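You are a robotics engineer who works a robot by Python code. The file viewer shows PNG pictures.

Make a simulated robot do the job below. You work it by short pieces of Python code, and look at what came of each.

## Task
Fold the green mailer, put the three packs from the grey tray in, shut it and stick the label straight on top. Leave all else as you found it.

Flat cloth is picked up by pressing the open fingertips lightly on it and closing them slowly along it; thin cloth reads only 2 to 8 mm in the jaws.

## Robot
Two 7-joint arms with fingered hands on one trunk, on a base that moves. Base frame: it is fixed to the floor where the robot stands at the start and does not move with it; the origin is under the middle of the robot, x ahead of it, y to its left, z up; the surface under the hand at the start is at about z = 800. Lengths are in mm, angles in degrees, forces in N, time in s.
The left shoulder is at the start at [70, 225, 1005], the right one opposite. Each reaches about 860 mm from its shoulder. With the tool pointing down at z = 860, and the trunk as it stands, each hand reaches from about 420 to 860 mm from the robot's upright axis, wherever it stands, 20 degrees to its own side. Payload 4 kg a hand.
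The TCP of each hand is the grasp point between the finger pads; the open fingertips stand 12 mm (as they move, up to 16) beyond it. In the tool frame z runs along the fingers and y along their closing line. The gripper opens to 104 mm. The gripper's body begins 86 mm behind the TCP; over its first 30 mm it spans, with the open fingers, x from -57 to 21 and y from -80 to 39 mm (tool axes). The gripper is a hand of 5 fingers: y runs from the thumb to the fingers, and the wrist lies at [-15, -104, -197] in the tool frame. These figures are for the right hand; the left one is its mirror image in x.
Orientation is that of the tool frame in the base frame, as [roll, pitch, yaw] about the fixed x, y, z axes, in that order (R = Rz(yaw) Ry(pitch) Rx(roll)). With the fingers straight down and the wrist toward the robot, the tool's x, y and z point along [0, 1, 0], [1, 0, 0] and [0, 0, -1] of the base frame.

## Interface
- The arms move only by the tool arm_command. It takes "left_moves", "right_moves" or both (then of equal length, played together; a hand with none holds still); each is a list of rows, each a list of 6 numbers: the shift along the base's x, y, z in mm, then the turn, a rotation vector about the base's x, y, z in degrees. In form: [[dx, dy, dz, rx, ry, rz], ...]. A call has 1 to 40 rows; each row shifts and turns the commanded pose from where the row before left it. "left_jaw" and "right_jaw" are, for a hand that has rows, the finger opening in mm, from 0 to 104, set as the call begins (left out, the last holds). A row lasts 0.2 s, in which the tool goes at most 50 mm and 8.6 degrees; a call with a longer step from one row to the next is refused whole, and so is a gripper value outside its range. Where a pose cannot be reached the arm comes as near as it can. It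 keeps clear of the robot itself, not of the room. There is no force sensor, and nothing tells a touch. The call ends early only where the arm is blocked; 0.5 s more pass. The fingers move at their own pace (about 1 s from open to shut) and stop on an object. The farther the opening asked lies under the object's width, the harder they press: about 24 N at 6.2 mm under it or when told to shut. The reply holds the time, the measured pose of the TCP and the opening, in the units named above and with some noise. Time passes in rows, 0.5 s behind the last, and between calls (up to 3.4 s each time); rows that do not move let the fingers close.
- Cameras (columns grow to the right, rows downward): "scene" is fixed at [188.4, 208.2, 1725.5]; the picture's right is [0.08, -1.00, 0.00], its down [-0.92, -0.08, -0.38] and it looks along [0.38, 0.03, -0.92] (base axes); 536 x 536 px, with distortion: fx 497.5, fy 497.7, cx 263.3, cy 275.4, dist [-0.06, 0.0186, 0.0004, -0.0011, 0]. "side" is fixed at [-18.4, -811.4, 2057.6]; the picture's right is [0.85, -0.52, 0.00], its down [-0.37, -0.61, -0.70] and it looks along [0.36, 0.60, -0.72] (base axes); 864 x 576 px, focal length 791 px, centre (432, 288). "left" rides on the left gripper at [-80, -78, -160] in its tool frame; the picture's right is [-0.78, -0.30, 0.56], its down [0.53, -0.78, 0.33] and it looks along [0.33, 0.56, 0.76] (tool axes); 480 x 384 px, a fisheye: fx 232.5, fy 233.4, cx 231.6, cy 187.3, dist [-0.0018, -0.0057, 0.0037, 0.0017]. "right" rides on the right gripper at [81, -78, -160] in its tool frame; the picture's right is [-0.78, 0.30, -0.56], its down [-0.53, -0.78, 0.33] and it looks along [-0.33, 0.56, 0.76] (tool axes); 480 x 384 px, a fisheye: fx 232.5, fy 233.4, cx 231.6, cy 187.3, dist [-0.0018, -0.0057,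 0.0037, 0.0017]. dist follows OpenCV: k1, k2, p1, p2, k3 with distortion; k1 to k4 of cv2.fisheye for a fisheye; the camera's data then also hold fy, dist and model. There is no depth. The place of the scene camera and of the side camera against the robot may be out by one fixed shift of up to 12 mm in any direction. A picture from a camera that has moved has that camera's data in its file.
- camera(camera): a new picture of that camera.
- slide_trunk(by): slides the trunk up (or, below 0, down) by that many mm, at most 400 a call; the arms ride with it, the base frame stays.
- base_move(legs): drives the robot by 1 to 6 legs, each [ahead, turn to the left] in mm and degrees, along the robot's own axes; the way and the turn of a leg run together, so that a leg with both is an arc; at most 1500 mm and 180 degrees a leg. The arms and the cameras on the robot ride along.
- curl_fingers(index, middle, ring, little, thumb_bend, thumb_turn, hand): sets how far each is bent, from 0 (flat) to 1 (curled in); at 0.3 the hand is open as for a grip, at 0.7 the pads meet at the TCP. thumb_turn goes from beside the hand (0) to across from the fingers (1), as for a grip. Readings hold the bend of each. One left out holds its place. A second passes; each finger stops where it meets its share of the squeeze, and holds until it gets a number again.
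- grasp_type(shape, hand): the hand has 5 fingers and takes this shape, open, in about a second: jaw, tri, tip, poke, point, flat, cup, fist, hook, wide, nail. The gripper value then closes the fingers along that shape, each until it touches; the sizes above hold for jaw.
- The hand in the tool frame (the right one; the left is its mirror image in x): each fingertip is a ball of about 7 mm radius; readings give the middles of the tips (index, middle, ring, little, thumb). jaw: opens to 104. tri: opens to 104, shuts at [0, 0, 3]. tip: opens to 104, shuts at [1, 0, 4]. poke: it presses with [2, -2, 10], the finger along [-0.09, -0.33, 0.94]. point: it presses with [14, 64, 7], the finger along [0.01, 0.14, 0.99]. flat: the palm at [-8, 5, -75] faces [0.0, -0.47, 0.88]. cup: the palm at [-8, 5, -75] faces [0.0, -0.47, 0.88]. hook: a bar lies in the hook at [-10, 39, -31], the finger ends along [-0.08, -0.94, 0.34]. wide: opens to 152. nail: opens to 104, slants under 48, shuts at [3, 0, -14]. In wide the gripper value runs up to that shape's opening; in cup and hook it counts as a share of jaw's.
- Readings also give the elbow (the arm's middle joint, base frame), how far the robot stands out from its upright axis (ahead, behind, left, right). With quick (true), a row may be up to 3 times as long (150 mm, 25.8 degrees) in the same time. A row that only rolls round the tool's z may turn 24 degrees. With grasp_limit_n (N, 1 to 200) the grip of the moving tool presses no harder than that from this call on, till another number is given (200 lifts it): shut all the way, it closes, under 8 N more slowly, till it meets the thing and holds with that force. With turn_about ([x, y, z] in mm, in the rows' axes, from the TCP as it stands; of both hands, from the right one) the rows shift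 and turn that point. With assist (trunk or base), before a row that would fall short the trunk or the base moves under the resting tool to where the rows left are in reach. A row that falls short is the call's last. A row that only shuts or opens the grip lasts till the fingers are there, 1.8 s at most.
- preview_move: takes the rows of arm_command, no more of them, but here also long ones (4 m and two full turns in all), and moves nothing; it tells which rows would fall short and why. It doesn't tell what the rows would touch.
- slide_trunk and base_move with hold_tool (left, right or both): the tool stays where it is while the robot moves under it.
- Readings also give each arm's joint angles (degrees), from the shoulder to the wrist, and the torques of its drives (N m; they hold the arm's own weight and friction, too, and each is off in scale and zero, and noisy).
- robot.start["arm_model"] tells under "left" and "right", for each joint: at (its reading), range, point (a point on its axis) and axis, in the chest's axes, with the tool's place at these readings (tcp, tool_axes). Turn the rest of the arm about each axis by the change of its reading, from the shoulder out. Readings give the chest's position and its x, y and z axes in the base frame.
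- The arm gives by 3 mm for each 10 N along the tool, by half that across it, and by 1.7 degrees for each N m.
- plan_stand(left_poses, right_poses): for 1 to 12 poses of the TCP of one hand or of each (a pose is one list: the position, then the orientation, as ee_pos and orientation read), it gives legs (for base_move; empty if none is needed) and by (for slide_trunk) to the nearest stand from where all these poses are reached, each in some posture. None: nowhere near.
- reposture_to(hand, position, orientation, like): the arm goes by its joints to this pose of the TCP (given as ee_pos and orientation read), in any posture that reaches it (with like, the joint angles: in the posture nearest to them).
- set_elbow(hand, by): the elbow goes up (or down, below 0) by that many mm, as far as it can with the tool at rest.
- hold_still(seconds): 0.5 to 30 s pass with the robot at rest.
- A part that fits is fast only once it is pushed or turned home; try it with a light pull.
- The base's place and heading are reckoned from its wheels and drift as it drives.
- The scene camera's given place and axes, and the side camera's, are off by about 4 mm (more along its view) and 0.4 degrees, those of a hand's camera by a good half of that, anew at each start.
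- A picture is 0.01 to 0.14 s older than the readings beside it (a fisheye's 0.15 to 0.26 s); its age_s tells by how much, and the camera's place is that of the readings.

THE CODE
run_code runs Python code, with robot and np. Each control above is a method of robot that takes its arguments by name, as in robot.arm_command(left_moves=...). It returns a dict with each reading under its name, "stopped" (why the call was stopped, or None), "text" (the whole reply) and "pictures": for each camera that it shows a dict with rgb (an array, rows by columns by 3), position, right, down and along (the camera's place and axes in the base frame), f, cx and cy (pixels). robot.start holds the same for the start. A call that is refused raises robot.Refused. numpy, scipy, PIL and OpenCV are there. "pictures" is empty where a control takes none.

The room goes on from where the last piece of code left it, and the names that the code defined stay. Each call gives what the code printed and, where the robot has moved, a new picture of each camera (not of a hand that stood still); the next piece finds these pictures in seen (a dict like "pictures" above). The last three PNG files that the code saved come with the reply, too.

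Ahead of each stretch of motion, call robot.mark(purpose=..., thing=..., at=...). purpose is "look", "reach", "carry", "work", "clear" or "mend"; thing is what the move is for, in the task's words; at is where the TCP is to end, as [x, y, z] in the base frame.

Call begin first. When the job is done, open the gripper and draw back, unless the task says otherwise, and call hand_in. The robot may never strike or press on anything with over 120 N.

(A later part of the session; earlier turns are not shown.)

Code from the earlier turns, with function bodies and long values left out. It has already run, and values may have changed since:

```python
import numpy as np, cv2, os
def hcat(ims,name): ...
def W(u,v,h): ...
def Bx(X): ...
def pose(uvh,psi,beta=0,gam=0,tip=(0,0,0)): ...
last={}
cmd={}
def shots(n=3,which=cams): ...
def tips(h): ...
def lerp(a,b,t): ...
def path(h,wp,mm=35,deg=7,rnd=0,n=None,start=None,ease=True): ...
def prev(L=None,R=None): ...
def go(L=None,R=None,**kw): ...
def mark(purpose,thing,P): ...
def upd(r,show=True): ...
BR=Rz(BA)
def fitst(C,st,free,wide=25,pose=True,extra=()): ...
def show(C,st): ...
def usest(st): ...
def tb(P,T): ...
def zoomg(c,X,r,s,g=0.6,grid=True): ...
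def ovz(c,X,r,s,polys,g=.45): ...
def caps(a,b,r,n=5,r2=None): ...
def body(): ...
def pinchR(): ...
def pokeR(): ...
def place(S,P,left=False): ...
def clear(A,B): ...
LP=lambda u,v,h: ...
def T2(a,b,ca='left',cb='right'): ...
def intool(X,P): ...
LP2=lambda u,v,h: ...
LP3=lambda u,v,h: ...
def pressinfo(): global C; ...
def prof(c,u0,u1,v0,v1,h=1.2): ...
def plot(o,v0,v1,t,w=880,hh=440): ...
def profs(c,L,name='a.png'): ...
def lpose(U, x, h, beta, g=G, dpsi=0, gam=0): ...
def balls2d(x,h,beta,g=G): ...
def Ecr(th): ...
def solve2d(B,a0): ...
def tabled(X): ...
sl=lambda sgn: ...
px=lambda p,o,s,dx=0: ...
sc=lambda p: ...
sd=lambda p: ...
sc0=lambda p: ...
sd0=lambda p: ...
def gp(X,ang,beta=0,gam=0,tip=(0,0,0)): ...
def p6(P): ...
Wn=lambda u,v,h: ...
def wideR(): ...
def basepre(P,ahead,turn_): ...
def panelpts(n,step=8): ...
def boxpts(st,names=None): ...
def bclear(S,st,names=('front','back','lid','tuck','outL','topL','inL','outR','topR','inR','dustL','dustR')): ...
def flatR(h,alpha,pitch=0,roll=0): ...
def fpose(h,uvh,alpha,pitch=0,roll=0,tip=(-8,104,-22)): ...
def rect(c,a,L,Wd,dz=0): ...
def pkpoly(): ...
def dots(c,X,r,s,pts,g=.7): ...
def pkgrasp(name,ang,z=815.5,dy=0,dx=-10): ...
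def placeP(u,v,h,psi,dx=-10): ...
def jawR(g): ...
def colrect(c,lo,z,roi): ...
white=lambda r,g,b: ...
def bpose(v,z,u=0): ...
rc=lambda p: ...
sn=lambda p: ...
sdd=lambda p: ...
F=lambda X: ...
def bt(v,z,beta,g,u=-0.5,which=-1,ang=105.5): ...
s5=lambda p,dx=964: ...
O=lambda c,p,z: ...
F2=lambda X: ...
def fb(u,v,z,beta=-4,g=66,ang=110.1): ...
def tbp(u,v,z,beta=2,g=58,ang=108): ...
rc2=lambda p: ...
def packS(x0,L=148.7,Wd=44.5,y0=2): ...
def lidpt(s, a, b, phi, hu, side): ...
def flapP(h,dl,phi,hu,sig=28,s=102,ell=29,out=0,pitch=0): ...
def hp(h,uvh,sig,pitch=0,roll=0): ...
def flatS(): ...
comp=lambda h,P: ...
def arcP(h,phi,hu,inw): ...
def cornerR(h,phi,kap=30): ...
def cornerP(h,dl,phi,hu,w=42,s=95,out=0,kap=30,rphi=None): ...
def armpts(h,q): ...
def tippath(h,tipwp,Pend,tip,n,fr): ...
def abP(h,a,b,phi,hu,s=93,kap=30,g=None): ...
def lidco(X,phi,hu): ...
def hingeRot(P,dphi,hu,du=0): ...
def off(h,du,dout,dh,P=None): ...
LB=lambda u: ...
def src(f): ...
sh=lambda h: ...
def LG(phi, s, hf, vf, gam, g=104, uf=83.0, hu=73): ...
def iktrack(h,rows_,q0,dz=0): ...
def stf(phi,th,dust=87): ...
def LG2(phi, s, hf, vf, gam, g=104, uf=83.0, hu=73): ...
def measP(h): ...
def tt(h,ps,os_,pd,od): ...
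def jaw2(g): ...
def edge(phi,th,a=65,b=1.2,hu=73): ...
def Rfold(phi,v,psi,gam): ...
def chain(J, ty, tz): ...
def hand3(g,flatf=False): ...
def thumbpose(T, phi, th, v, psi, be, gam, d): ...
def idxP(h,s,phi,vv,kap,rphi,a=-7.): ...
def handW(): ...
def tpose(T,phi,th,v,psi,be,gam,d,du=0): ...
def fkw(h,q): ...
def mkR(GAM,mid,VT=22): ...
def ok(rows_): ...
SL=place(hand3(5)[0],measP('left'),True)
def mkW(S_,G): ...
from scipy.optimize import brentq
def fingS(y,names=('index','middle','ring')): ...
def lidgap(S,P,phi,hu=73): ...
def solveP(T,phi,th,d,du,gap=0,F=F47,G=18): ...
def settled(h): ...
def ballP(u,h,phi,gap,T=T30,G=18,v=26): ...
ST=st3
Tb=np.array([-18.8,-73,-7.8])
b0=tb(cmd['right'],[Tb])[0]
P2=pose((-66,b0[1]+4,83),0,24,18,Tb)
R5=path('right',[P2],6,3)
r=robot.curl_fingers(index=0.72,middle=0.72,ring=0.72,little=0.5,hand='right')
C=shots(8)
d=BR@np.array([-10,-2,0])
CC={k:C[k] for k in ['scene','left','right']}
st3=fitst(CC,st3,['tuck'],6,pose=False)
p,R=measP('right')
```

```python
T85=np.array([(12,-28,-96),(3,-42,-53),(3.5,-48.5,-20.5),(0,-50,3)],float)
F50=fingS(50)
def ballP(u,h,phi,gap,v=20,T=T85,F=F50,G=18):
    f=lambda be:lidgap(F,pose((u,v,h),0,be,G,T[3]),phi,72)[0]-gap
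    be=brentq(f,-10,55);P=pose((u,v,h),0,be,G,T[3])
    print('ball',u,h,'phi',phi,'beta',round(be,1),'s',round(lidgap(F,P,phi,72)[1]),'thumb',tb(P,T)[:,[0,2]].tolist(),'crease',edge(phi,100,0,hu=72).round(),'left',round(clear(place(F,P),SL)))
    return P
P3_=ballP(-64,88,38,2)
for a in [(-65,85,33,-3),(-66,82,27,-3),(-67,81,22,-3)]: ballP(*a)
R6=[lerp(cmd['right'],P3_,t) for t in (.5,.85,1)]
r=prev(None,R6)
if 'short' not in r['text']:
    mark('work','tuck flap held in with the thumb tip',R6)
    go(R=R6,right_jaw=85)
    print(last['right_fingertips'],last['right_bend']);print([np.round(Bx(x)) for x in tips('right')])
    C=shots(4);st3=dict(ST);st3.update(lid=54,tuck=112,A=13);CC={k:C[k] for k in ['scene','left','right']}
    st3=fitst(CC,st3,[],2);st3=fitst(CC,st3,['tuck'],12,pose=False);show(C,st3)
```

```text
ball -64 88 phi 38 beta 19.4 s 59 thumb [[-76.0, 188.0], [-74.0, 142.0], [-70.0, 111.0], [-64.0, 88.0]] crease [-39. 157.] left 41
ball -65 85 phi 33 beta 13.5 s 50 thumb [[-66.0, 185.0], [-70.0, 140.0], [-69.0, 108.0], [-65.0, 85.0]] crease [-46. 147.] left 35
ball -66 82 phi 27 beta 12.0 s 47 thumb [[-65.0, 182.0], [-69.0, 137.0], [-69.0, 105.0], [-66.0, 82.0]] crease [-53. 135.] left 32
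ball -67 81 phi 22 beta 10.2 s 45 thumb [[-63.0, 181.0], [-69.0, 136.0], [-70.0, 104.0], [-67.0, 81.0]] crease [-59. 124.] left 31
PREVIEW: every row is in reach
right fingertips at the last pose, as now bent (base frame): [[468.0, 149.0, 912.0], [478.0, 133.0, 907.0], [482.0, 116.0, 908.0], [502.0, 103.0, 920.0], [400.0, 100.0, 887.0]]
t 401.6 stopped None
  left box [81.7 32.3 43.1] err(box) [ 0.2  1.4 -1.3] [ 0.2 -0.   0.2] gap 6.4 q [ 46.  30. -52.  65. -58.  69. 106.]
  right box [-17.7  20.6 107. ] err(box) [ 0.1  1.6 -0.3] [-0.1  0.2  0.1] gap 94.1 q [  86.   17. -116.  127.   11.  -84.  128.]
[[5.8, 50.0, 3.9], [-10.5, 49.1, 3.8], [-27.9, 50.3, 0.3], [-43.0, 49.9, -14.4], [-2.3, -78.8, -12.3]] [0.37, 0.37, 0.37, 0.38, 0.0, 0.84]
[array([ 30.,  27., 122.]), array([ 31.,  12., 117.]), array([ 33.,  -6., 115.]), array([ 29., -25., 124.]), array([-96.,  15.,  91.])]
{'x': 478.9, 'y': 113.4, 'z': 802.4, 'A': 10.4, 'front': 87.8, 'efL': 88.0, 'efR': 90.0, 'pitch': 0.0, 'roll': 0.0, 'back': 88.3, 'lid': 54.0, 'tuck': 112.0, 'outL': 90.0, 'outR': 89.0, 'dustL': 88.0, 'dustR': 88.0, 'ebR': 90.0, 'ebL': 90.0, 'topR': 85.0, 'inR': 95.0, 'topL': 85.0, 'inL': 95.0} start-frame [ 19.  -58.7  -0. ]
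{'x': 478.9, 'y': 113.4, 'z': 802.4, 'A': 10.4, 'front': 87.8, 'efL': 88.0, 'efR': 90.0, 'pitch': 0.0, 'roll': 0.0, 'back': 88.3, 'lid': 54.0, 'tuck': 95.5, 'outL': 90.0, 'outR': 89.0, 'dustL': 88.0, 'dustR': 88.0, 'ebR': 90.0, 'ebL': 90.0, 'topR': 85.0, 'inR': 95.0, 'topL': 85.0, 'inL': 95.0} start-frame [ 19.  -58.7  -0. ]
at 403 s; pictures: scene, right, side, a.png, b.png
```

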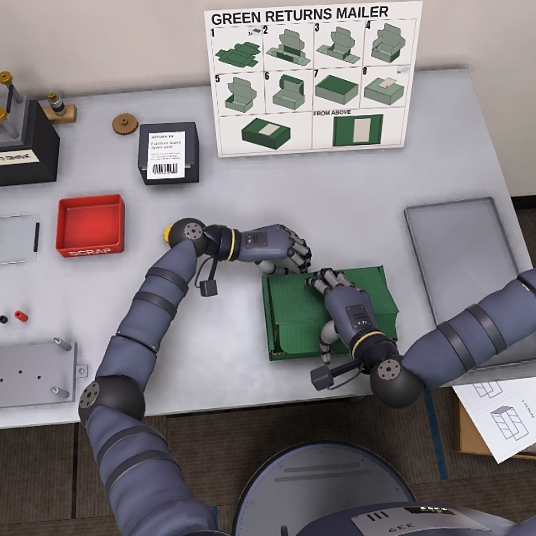

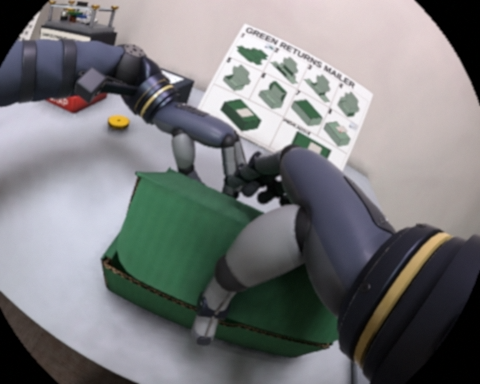

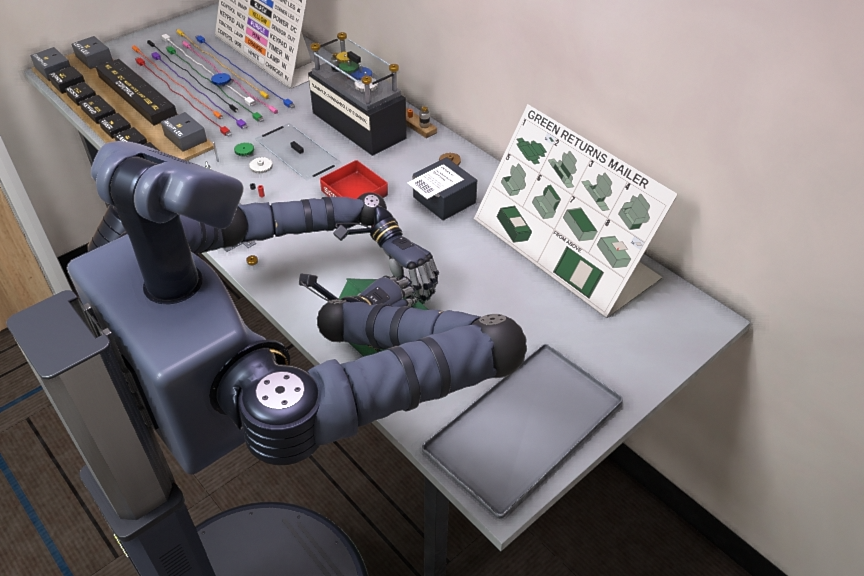

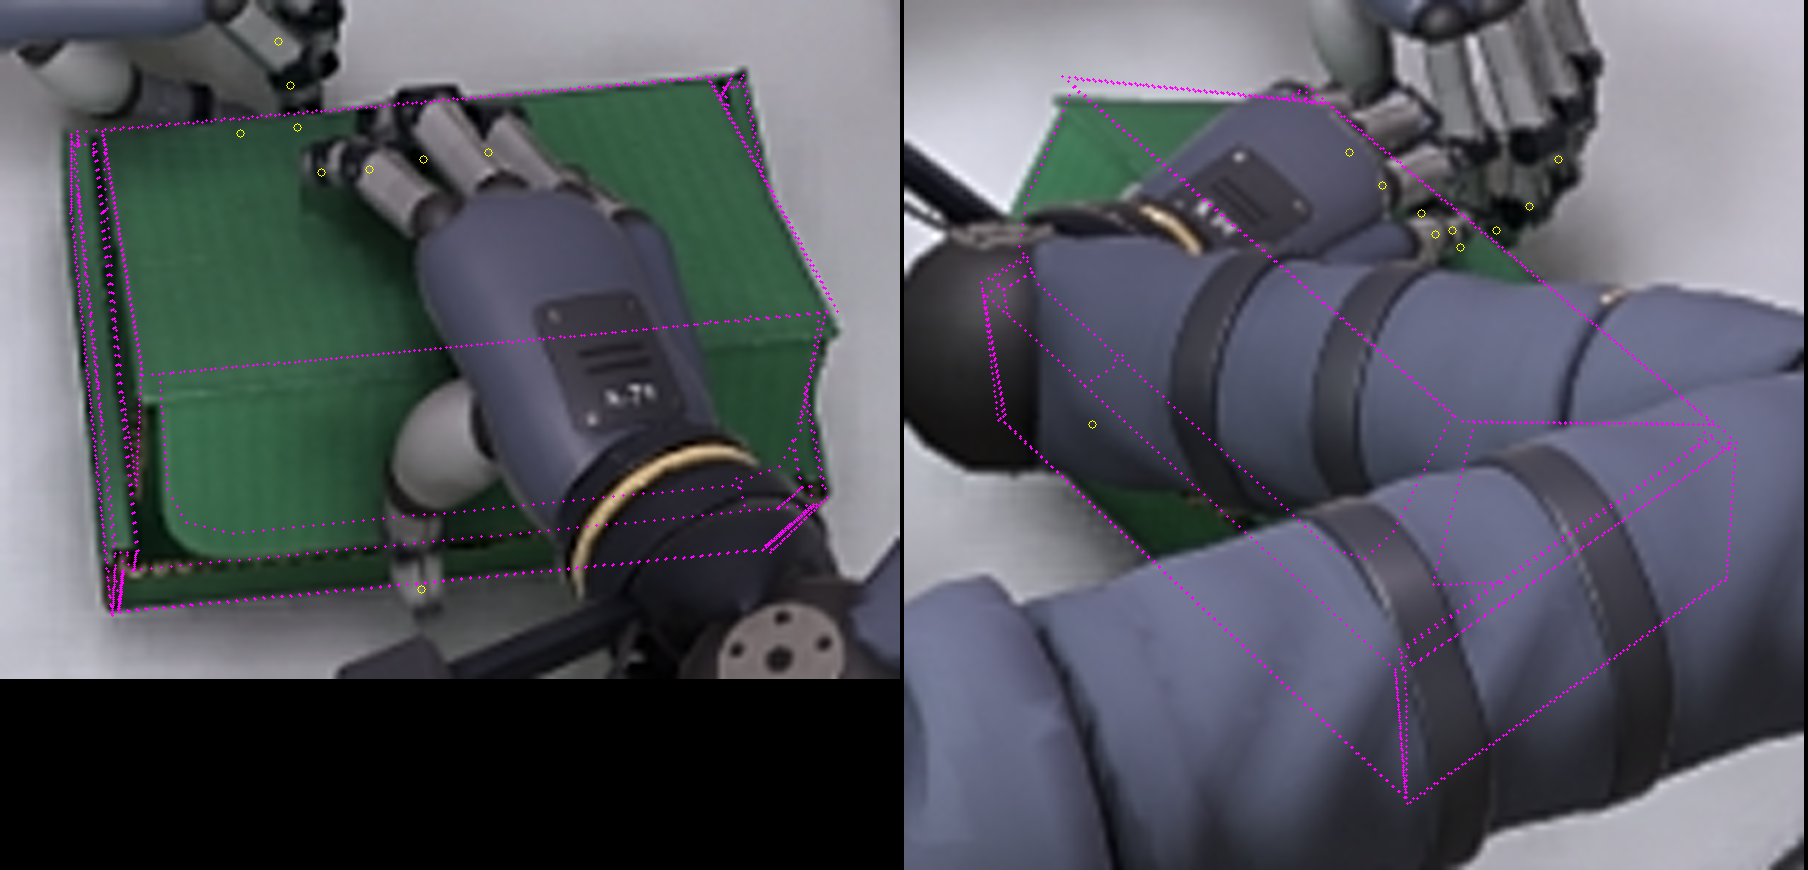

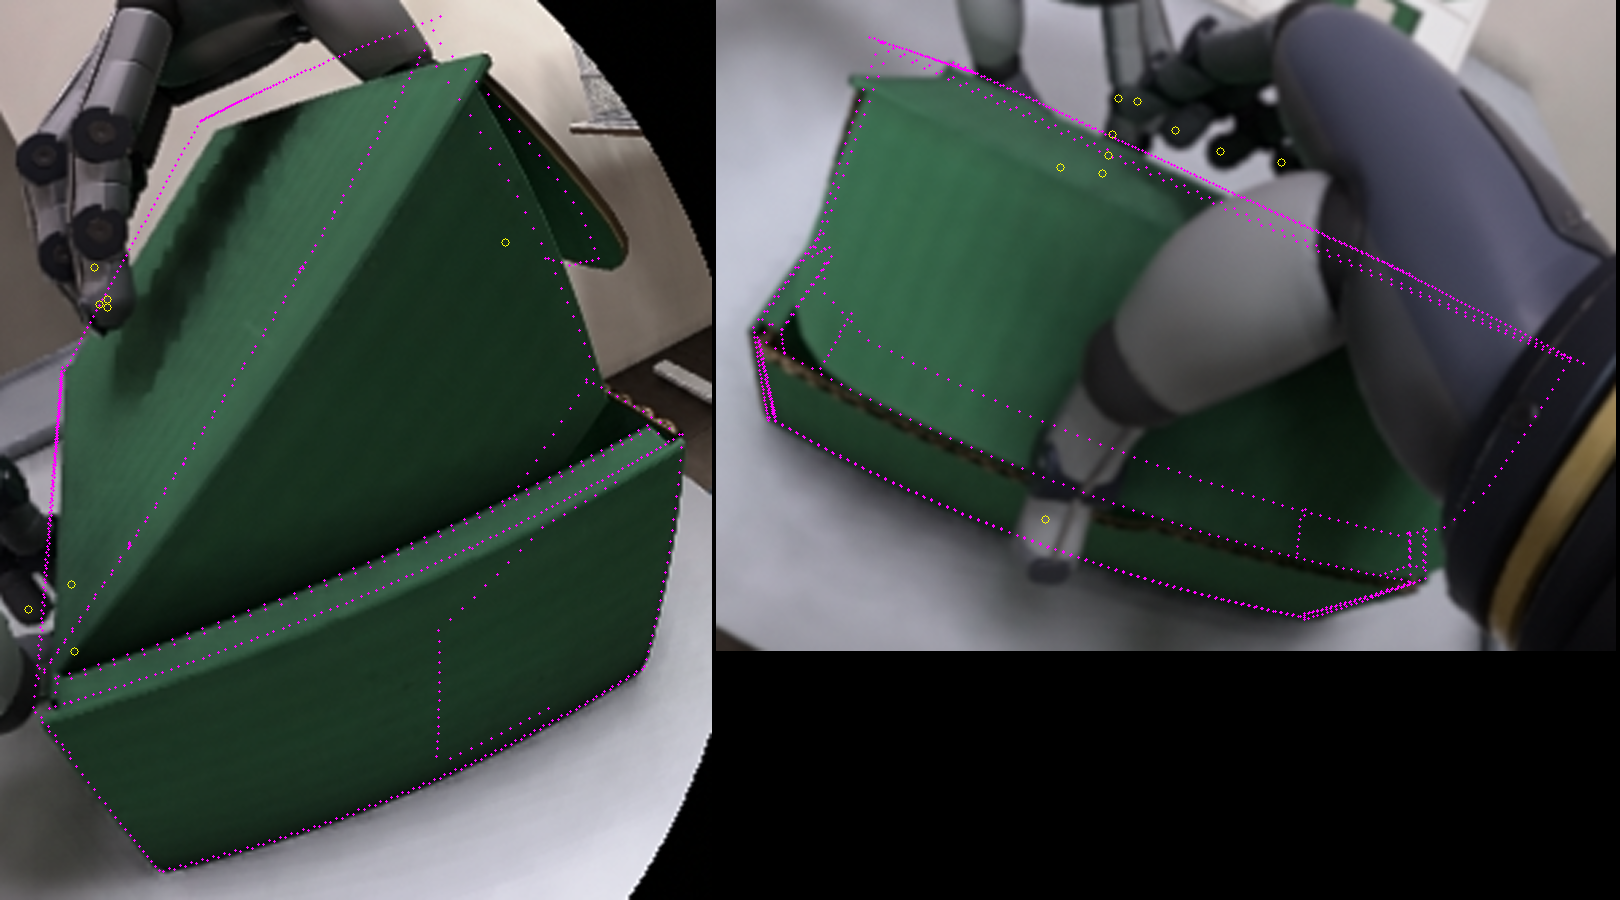

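```python
st3.update(lid=57.5,tuck=86);ST=st3;usest(ST)
b0=tb(cmd['right'],[T85[3]])[0];print(b0,[np.round(Bx(x)) for x in tips('left')][:1])
V=30
Wr=[pose((-90,V,99),0,26,18,T85[3]),pose((-114,V,118),0,31,18,T85[3])]
R7=path('right',Wr,16,5)
for P in R7: print(tb(P,[T85[3]])[0],np.round(lidgap(F50,P,35,72)),bclear(place(F50,P),stf(35,75),['lid','tuck']))
r=prev(None,R7)
if 'short' not in r['text']:
    mark('reach','face of the tuck flap',R7)
    go(R=R7)
    print(last['right_fingertips'],last['right_bend']);print([np.round(Bx(x)) for x in tips('right')])
    C=shots(4);st3=dict(ST);st3.update(lid=56,tuck=68);CC={k:C[k] for k in ['scene','left','right']}
    st3=fitst(CC,st3,[],2);st3=fitst(CC,st3,['lid','tuck'],8,pose=False);show(C,st3)
```

```text
[-61.  28.  88.] [array([78., 34., 46.])]
[-67.  28.  90.] [ 7. 64.] (6, 'lid')
[-79.  29.  95.] [ 6. 79.] (6, 'lid')
[-90.  30.  99.] [ 6. 95.] (5, 'lid')
[-100.   30.  107.] [  8. 111.] (8, 'lid')
[-109.   30.  114.] [ 11. 126.] (10, 'lid')
[-114.   30.  118.] [ 12. 134.] (12, 'lid')
PREVIEW: every row is in reach
right fingertips at the last pose, as now bent (base frame): [[444.0, 145.0, 973.0], [450.0, 129.0, 968.0], [454.0, 112.0, 967.0], [452.0, 93.0, 975.0], [325.0, 109.0, 919.0]]
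t 408.0 stopped None
  left box [83.  45.2 42.4] err(box) [-0.7  1.9 -2. ] [0.2 0.1 0.2] gap 5.8 q [ 47.  30. -52.  66. -58.  69. 107.]
  right box [-71.6  30.9 146.2] err(box) [ 1.   1.8 -0. ] [-0.1  0.3 -0. ] gap 83.7 q [  83.    8. -117.  137.    2. -109.  130.]
[[5.8, 50.0, 3.9], [-10.5, 49.1, 3.8], [-27.9, 50.3, 0.3], [-43.0, 49.9, -14.4], [0.1, -49.4, 2.5]] [0.37, 0.37, 0.37, 0.37, 0.38, 0.98]
[array([-28.,  38., 170.]), array([-26.,  22., 165.]), array([-24.,   4., 164.]), array([-29., -14., 172.]), array([-113.,   32.,  119.])]
{'x': 476.8, 'y': 112.1, 'z': 802.4, 'A': 10.8, 'front': 87.8, 'efL': 88.0, 'efR': 90.0, 'pitch': 0.0, 'roll': 0.0, 'back': 88.3, 'lid': 56.0, 'tuck': 68.0, 'outL': 90.0, 'outR': 89.0, 'dustL': 88.0, 'dustR': 88.0, 'ebR': 90.0, 'ebL': 90.0, 'topR': 85.0, 'inR': 95.0, 'topL': 85.0, 'inL': 95.0} start-frame [ 16.7 -59.4  -0. ]
{'x': 476.8, 'y': 112.1, 'z': 802.4, 'A': 10.8, 'front': 87.8, 'efL': 88.0, 'efR': 90.0, 'pitch': 0.0, 'roll': 0.0, 'back': 88.3, 'lid': 57.0, 'tuck': 67.0, 'outL': 90.0, 'outR': 89.0, 'dustL': 88.0, 'dustR': 88.0, 'ebR': 90.0, 'ebL': 90.0, 'topR': 85.0, 'inR': 95.0, 'topL': 85.0, 'inL': 95.0} start-frame [ 16.7 -59.4  -0. ]
at 408 s; pictures: scene, right, side, a.png, b.png
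```

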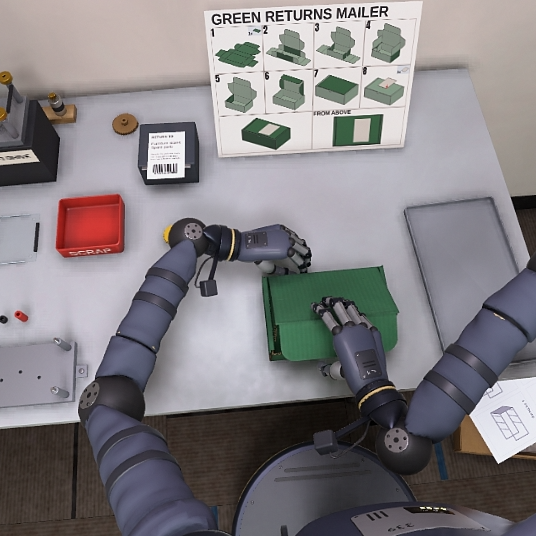

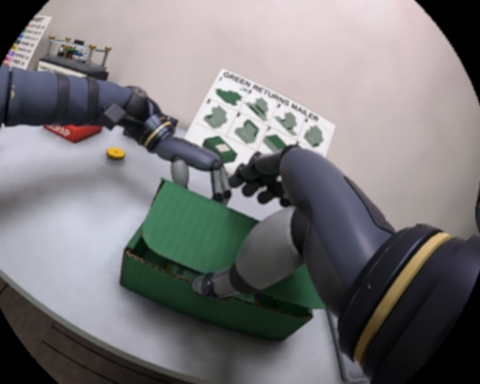

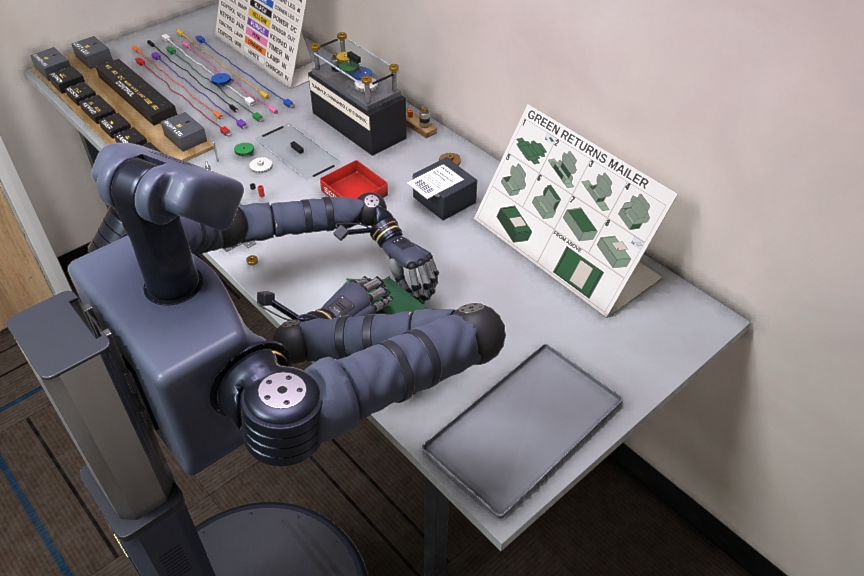

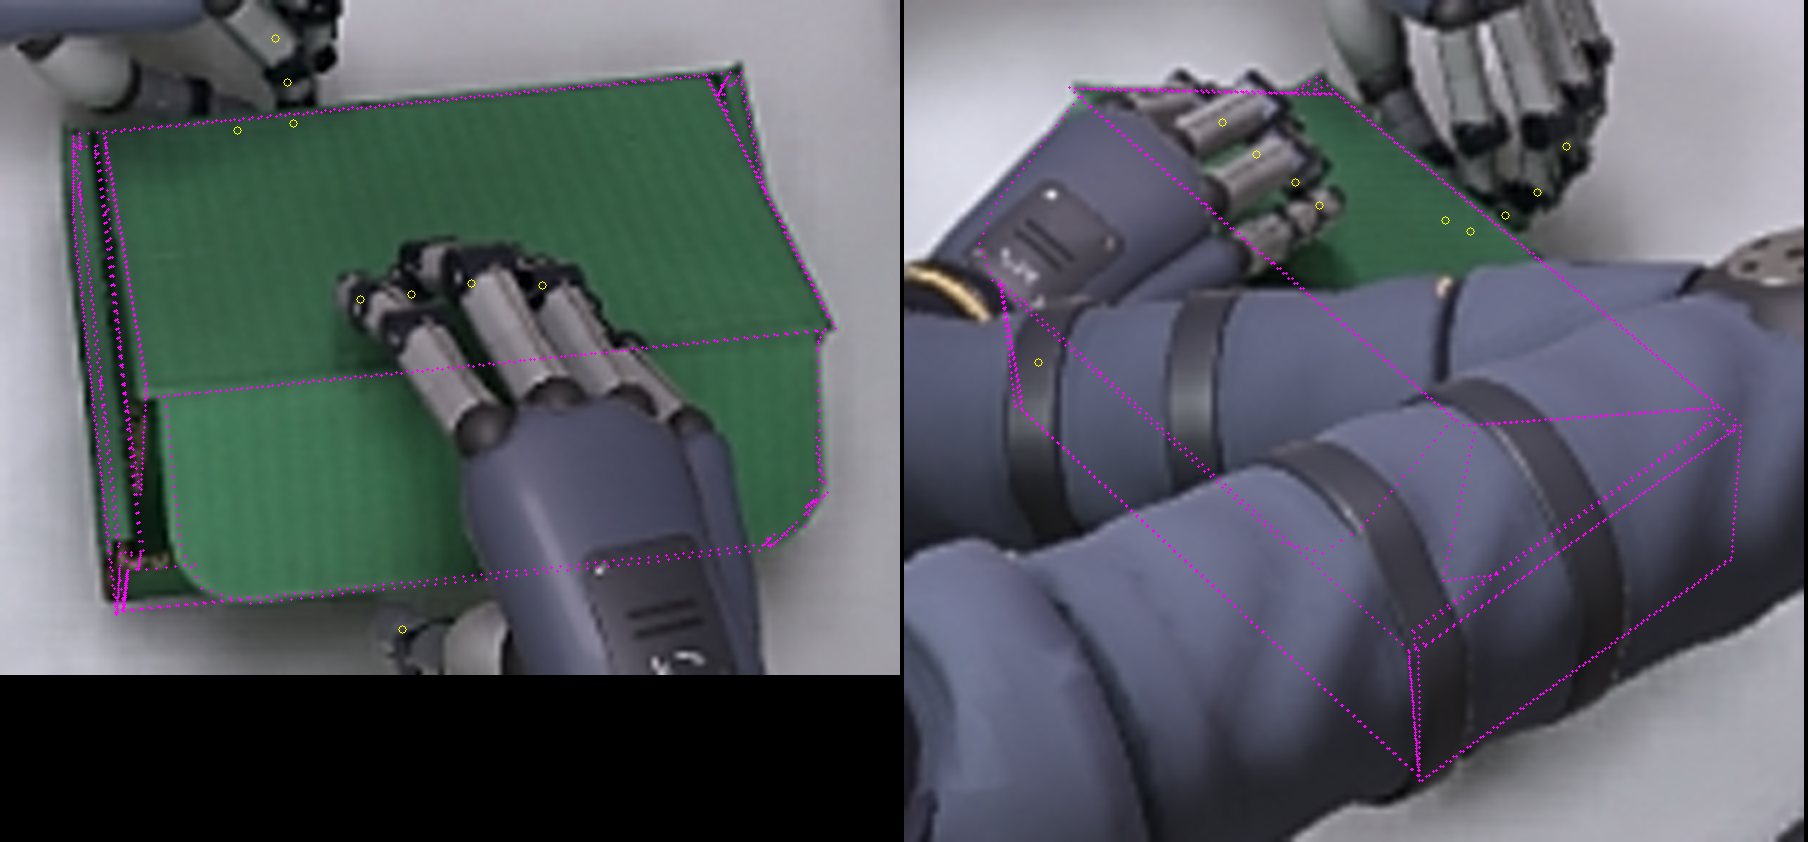

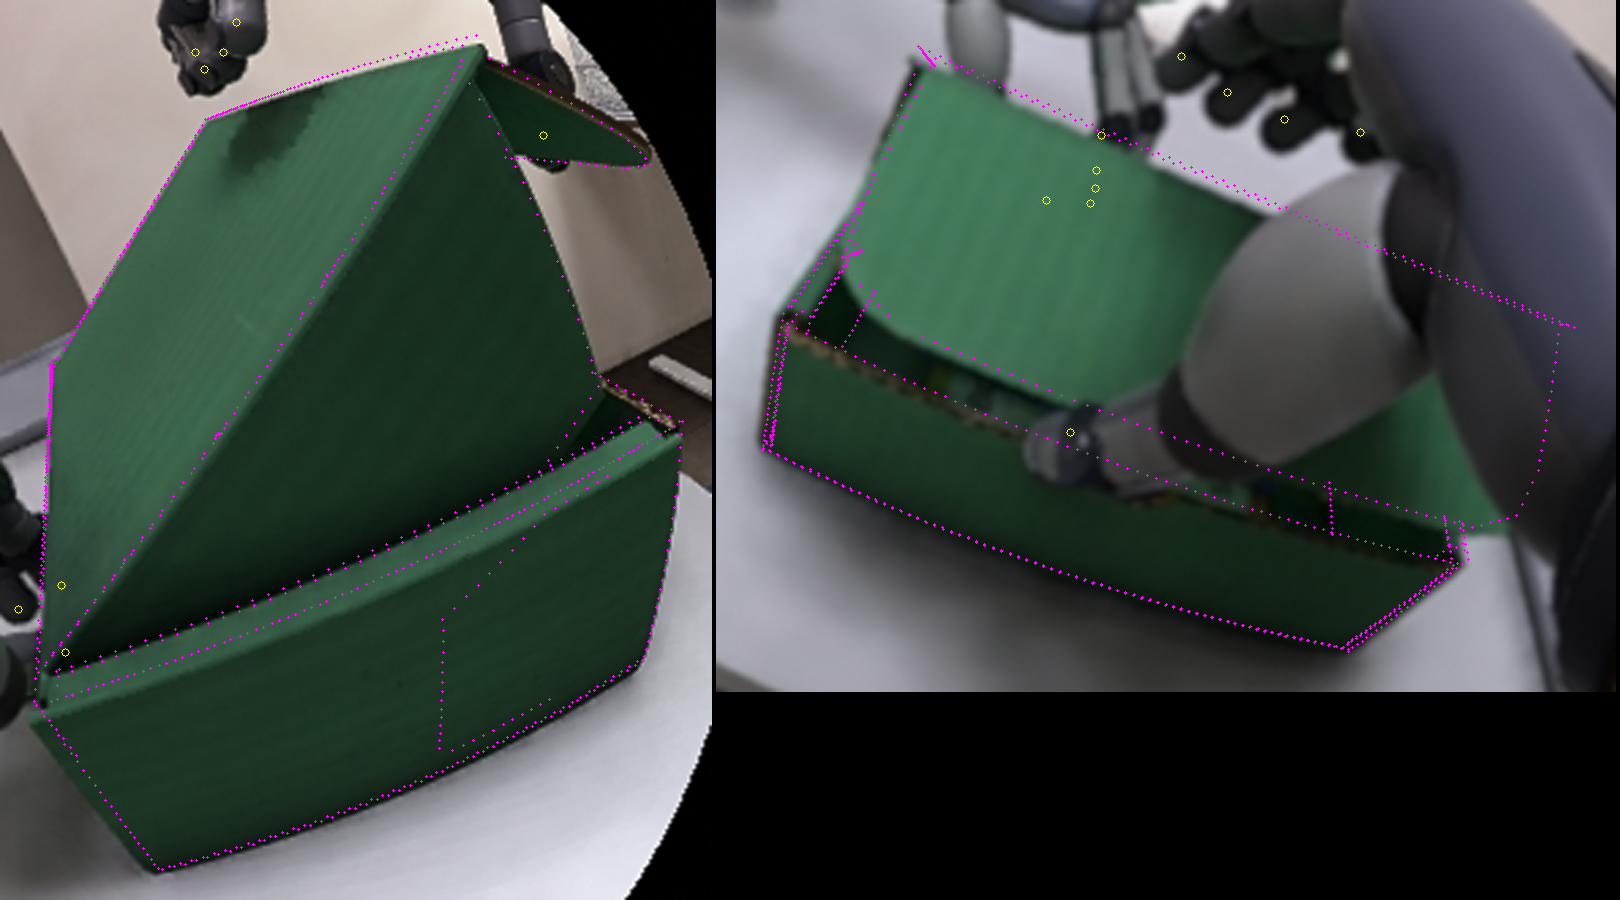

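```python
ST=st3;usest(ST)
T72=np.array([(12,-28,-96),(4,-41.5,-53),(4,-45,-20),(0,-43.5,3)],float);F43=fingS(43.5)
SL=place(hand3(5)[0],measP('left'),True)
print([np.round(Bx(x)) for x in tips('left')][:1])
V=34
def faceP(phi,th,a,b,du,gap,be=None):
    e=edge(phi,th,a,b,hu=72)
    mkp=lambda be:pose((e[0]+du,V,e[1]),0,be,18,T72[3])
    if be is None: be=brentq(lambda be:lidgap(F43,mkp(be),phi,72+du*.5)[0]-gap,-10,55)
    P=mkp(be);S=place(caps(T72[0],T72[1]*.75+T72[0]*.25,16,5,15)+caps(T72[1],T72[2],10,8,9),P)
    print(phi,th,'ball',np.round([e[0]+du,e[1]]),'beta',round(be,1),'fing',np.round(lidgap(F43,P,phi,72)),'upper thumb',bclear(S,stf(phi,th),['lid','tuck'])[0],'tip',edge(phi,th,hu=72).round(),'left',round(clear(place(F43,P),SL)))
    return P
Wf=[faceP(34.5,67,60,15,0,14),faceP(34.5,67,48,11,0,10),faceP(35,80,46,9,2,6),faceP(35,95,44,9,3,3),faceP(34,107,43,9,4,0),faceP(29,108,43,9,4,-2)]
Pin=faceP(22,107,43,9,4,-2)
R8=path('right',Wf,11,4,rnd=.25)
print(len(R8));r=prev(None,R8+[Pin])
```

```text
[array([80., 35., 45.])]
34.5 67 ball [-102.  130.] beta 25.1 fing [ 14. 128.] upper thumb 29 tip [-98. 116.] left 107
34.5 67 ball [-89. 134.] beta 11.5 fing [ 10. 104.] upper thumb 24 tip [-98. 116.] left 82
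35 80 ball [-79. 125.] beta 10.4 fing [ 7. 90.] upper thumb 19 tip [-89. 106.] left 70
35 95 ball [-69. 117.] beta 8.3 fing [ 4. 75.] upper thumb 13 tip [-76.  95.] left 56
34 107 ball [-61. 111.] beta 5.8 fing [ 1. 62.] upper thumb 7 tip [-64.  87.] left 44
29 108 ball [-63.  98.] beta 9.3 fing [-1. 60.] upper thumb 6 tip [-64.  75.] left 44
22 107 ball [-66.  81.] beta 16.5 fing [-1. 60.] upper thumb 7 tip [-64.  59.] left 48
11
PREVIEW: every row is in reach
right fingertips at the last pose, as now bent (base frame): [[493.0, 157.0, 911.0], [497.0, 141.0, 906.0], [501.0, 124.0, 904.0], [502.0, 105.0, 914.0], [400.0, 133.0, 882.0]]
at 408 s; pictures: scene, side
```

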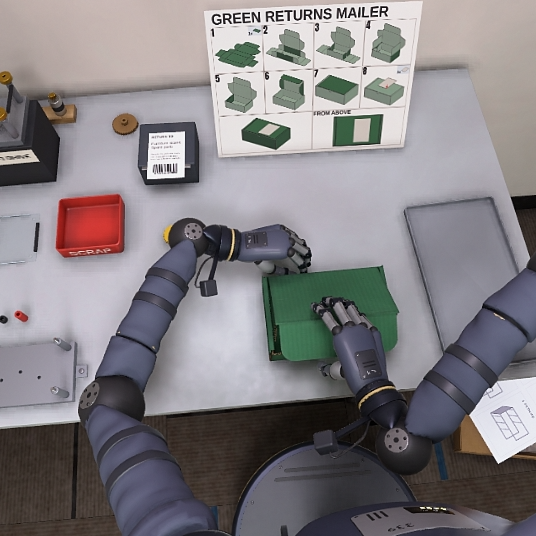

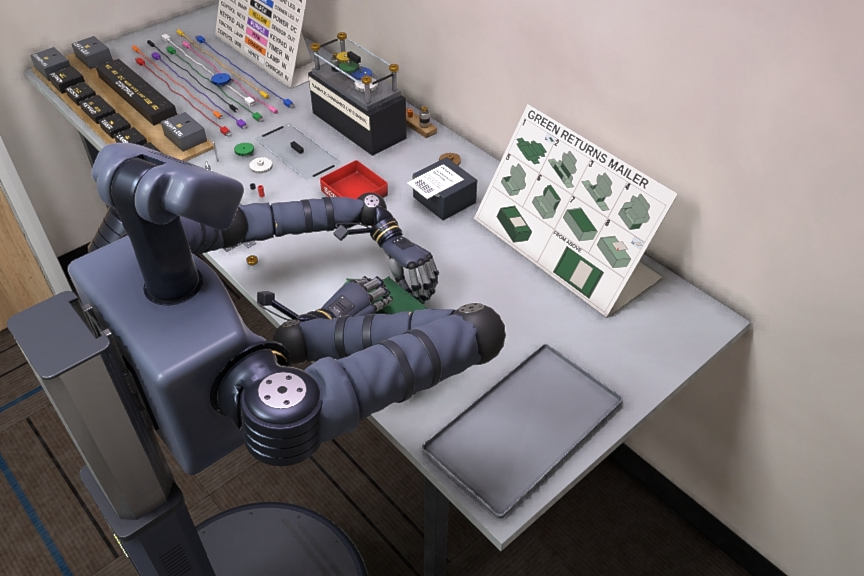

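```python
Wf[1]=faceP(34.5,67,48,11,0,10,be=18);Wf[2]=faceP(35,80,46,9,2,6,be=13)
R8=path('right',Wf,12,4.5,rnd=.25)
mark('work','tuck flap guided in behind the front wall',R8)
go(R=R8,right_jaw=72)
print(last['right_fingertips'],last['right_bend']);print([np.round(Bx(x)) for x in tips('right')])
C=shots(4);st3=dict(ST);st3.update(lid=62,tuck=107);CC={k:C[k] for k in ['scene','left','right']}
st3=fitst(CC,st3,[],2);st3=fitst(CC,st3,['lid','tuck'],5,pose=False);show(C,st3)
```

```text
34.5 67 ball [-89. 134.] beta 18 fing [ 17. 111.] upper thumb 25 tip [-98. 116.] left 89
35 80 ball [-79. 125.] beta 13 fing [10. 93.] upper thumb 19 tip [-89. 106.] left 72
t 410.3 stopped None
  left box [85.4 45.8 42.9] err(box) [-0.9  2.3 -1.5] [ 0.2 -0.   0.2] gap 5.8 q [ 46.  30. -52.  65. -58.  69. 106.]
  right box [-20.8  32.8 109.2] err(box) [-0.3 -0.3  1.2] [-0.2  0.3  0.1] gap 69.6 q [  82.   19. -106.  126.   24.  -82.  120.]
[[5.8, 43.6, 3.8], [-10.3, 43.7, 4.7], [-27.6, 43.9, -0.2], [-42.4, 41.6, -11.4], [-0.2, -45.2, 2.2]] [0.43, 0.42, 0.42, 0.44, 0.44, 0.99]
[array([ 23.,  40., 114.]), array([ 24.,  25., 108.]), array([ 24.,   7., 108.]), array([ 21., -11., 114.]), array([-65.,  33., 100.])]
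{'x': 479.6, 'y': 113.4, 'z': 802.4, 'A': 11.3, 'front': 87.8, 'efL': 88.0, 'efR': 90.0, 'pitch': 0.0, 'roll': 0.0, 'back': 88.3, 'lid': 62.0, 'tuck': 107.0, 'outL': 90.0, 'outR': 89.0, 'dustL': 88.0, 'dustR': 88.0, 'ebR': 90.0, 'ebL': 90.0, 'topR': 85.0, 'inR': 95.0, 'topL': 85.0, 'inL': 95.0} start-frame [ 19.7 -58.9  -0. ]
{'x': 479.6, 'y': 113.4, 'z': 802.4, 'A': 11.3, 'front': 87.8, 'efL': 88.0, 'efR': 90.0, 'pitch': 0.0, 'roll': 0.0, 'back': 88.3, 'lid': 67.5, 'tuck': 100.5, 'outL': 90.0, 'outR': 89.0, 'dustL': 88.0, 'dustR': 88.0, 'ebR': 90.0, 'ebL': 90.0, 'topR': 85.0, 'inR': 95.0, 'topL': 85.0, 'inL': 95.0} start-frame [ 19.7 -58.9  -0. ]
at 410 s; pictures: scene, right, side, a.png, b.png
```

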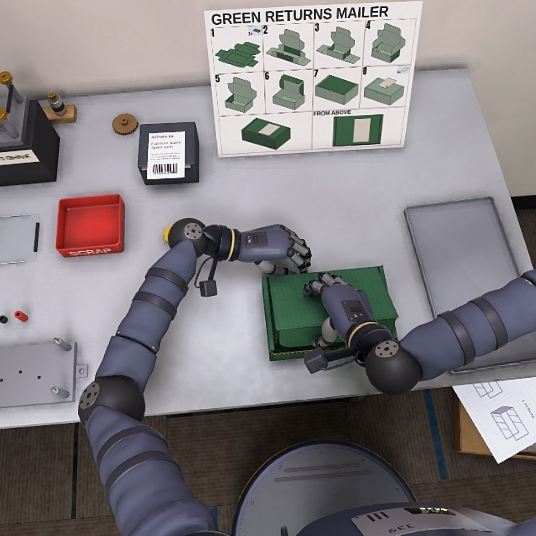

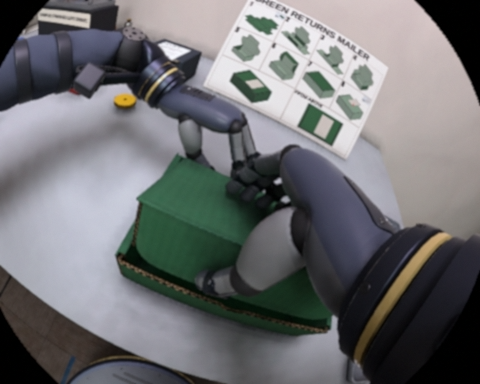

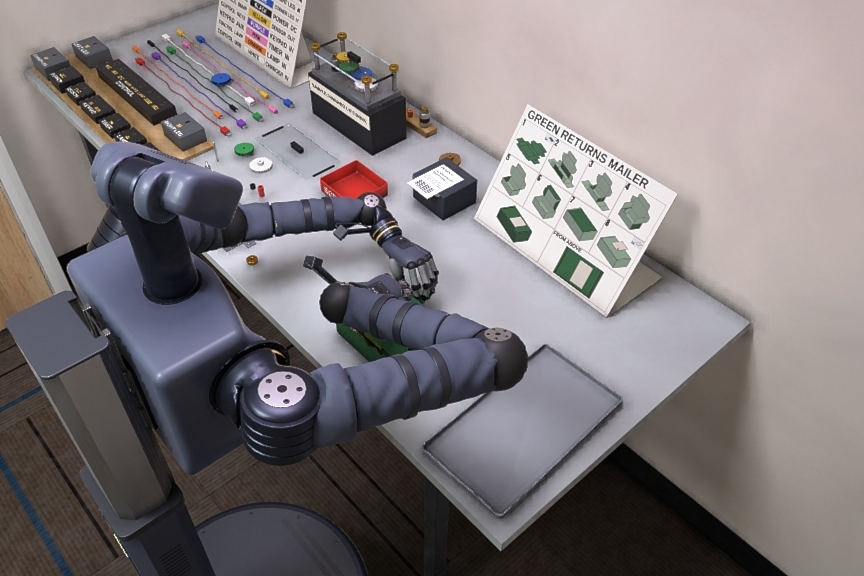

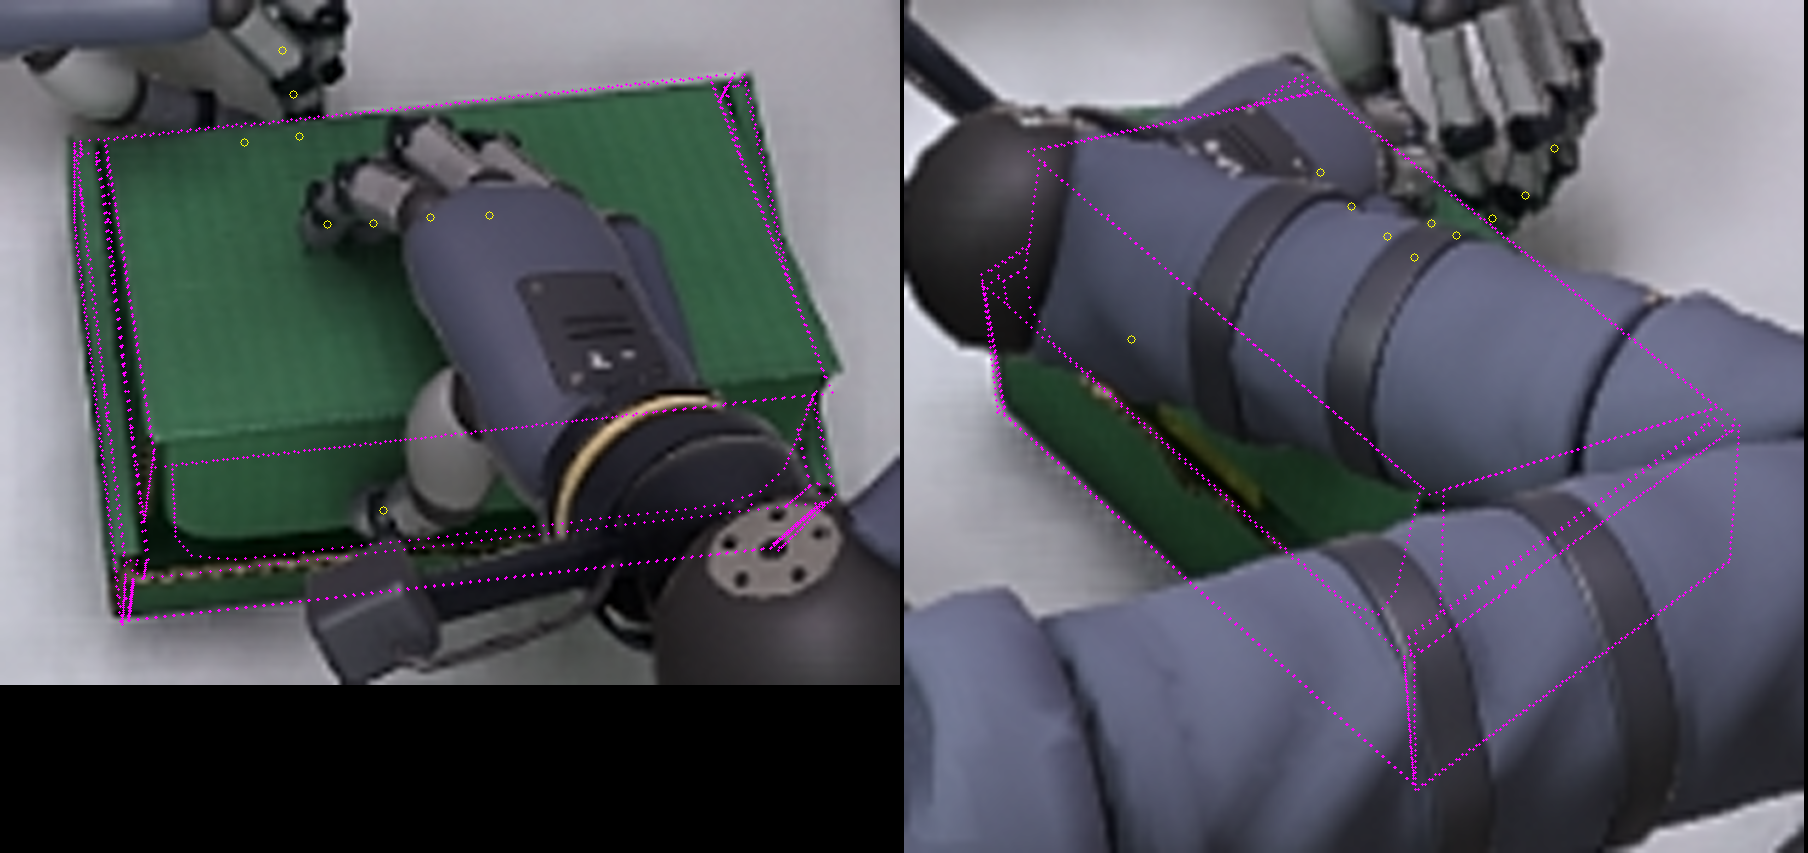

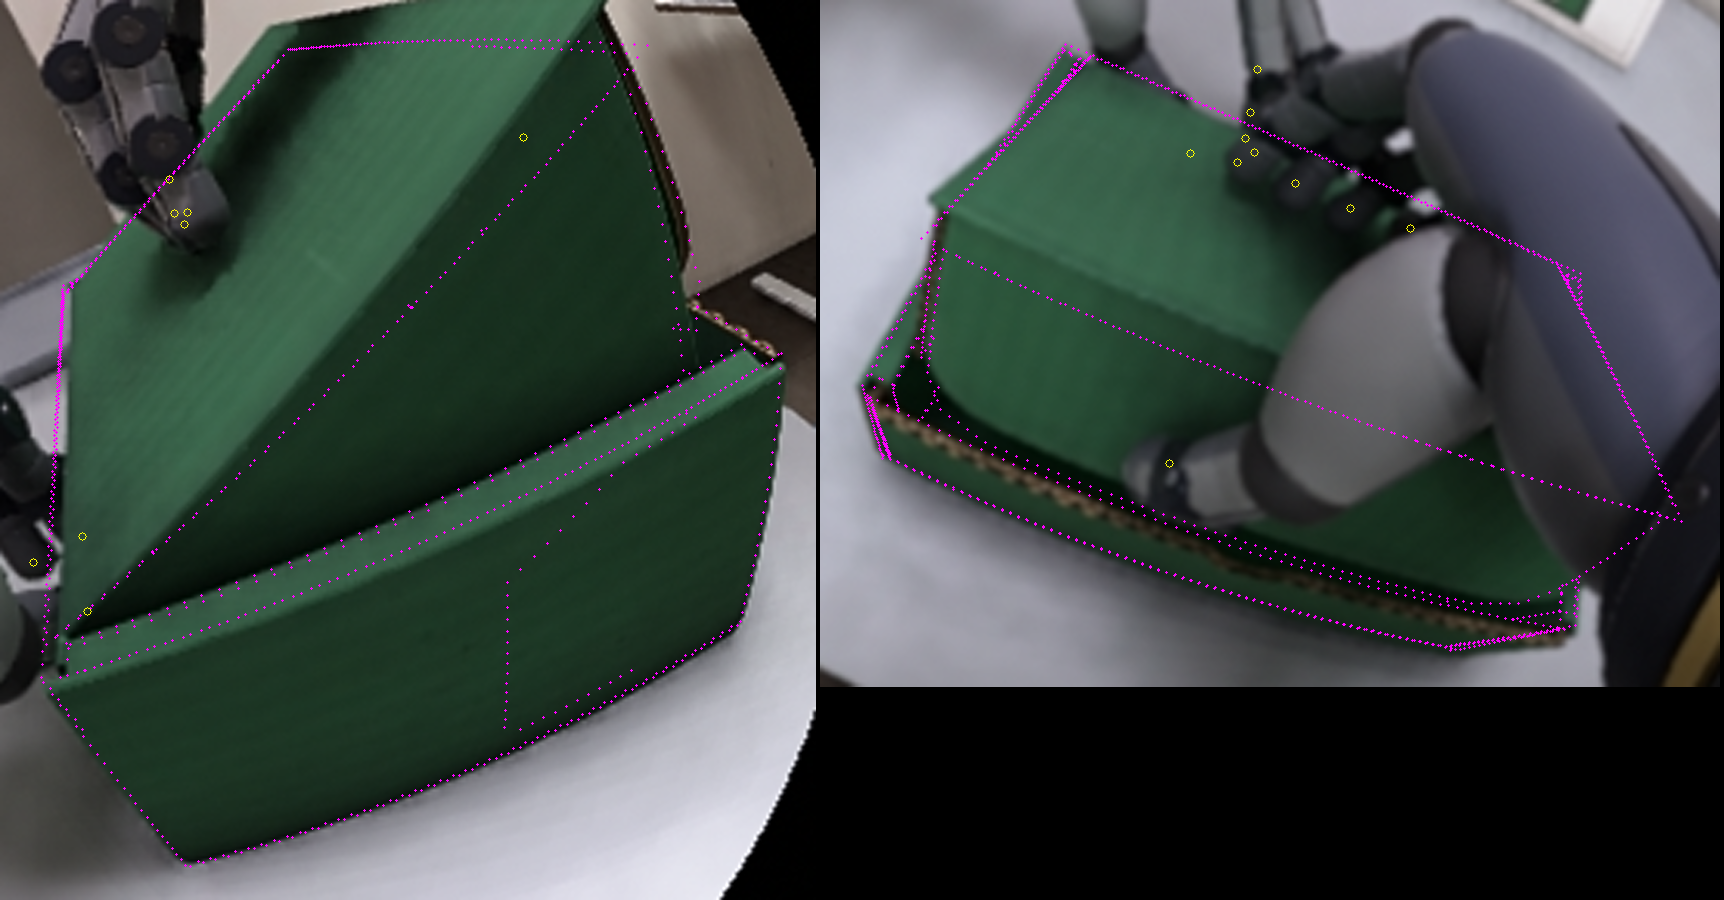

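```python
st3.update(lid=62.3,tuck=103);old=dict(ST);usest(st3)
phi=29.4
ln=lambda e:[W(e[0],v,e[1]) for v in np.linspace(-70,70,15)]
def pl(e): L=ln(e);return L+L[::-1]
polys=[(pl(edge(phi,0,0,0,hu=73)),(255,255,255))]+[(pl(edge(phi,t,hu=73)),c) for t,c in [(99,(255,0,0)),(103,(255,255,0)),(107,(0,255,255))]]+[(pl((-73.5,70)),(255,0,255))]
hcat([ovz(C['scene'],W(-60,60,95),28,11,polys,.55),ovz(C['right'],W(-60,55,95),62,5,polys,.55)],'p1.png')
print([edge(phi,t,hu=73).round() for t in (99,103,107)])
```

```text
origin 272 311 scale 11
origin 121 198 scale 5
[array([-72.,  79.]), array([-68.,  77.]), array([-64.,  76.])]
at 410 s; pictures: p1.png
```

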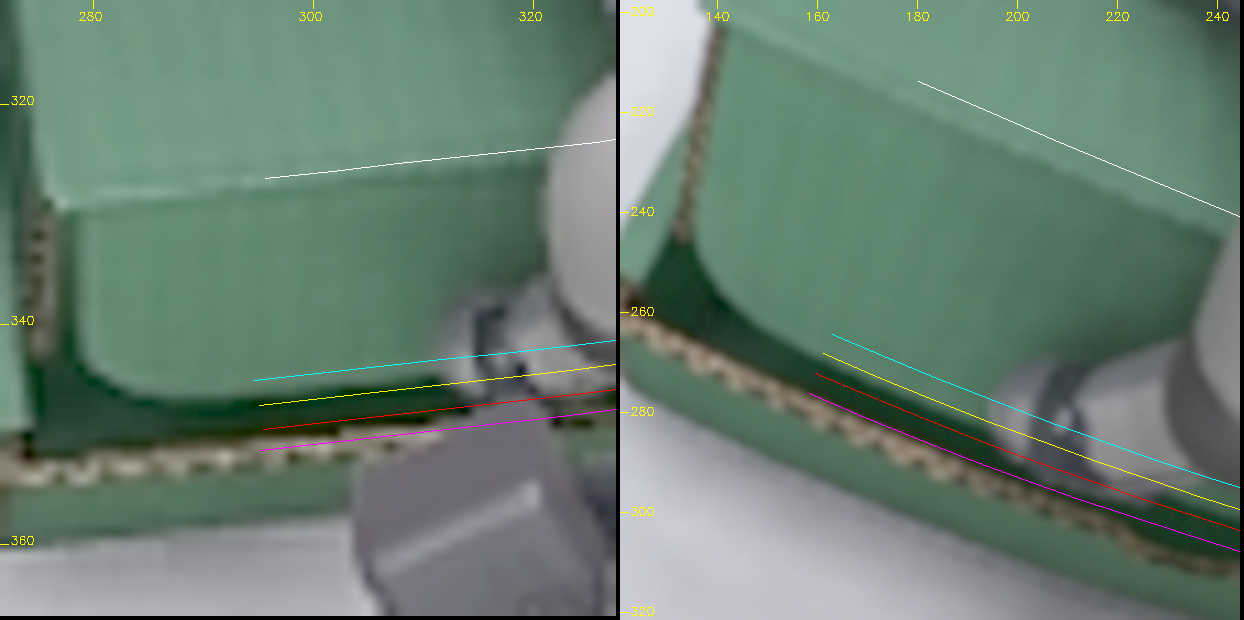

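```python
ST=st3
R9=path('right',[(Pin[0]+BR@np.array([1.5,0,0]),Pin[1])],6,3)
mark('work','tuck flap guided in behind the front wall',R9)
go(R=R9)
print([np.round(Bx(x)) for x in tips('right')])
C=shots(4);phi=22.5
polys=[(pl(edge(phi,0,0,0,hu=73)),(255,255,255))]+[(pl(edge(phi,t,hu=73)),c) for t,c in [(99,(255,0,0)),(103,(255,255,0))]]+[(pl((-73.5,70)),(255,0,255))]
hcat([ovz(C['scene'],W(-60,60,95),28,11,polys,.55),ovz(C['right'],W(-60,55,85),62,5,polys,.55)],'p1.png')
```

```text
t 411.6 stopped None
  left box [83.  44.5 42.9] err(box) [-0.7  2.5 -1.5] [ 0.2 -0.   0.2] gap 5.8 q [ 46.  30. -52.  65. -58.  69. 106.]
  right box [-26.1  34.1  98.5] err(box) [0.2 1.5 2.2] [0.1 0.4 0. ] gap 71.1 q [  80.   18. -111.  126.   12.  -86.  124.]
[array([ 16.,  40., 109.]), array([ 18.,  25., 103.]), array([ 18.,   9., 103.]), array([ 14., -10., 108.]), array([-67.,  36.,  84.])]
origin 272 311 scale 11
origin 124 195 scale 5
at 412 s; pictures: scene, right, side, p1.png
```

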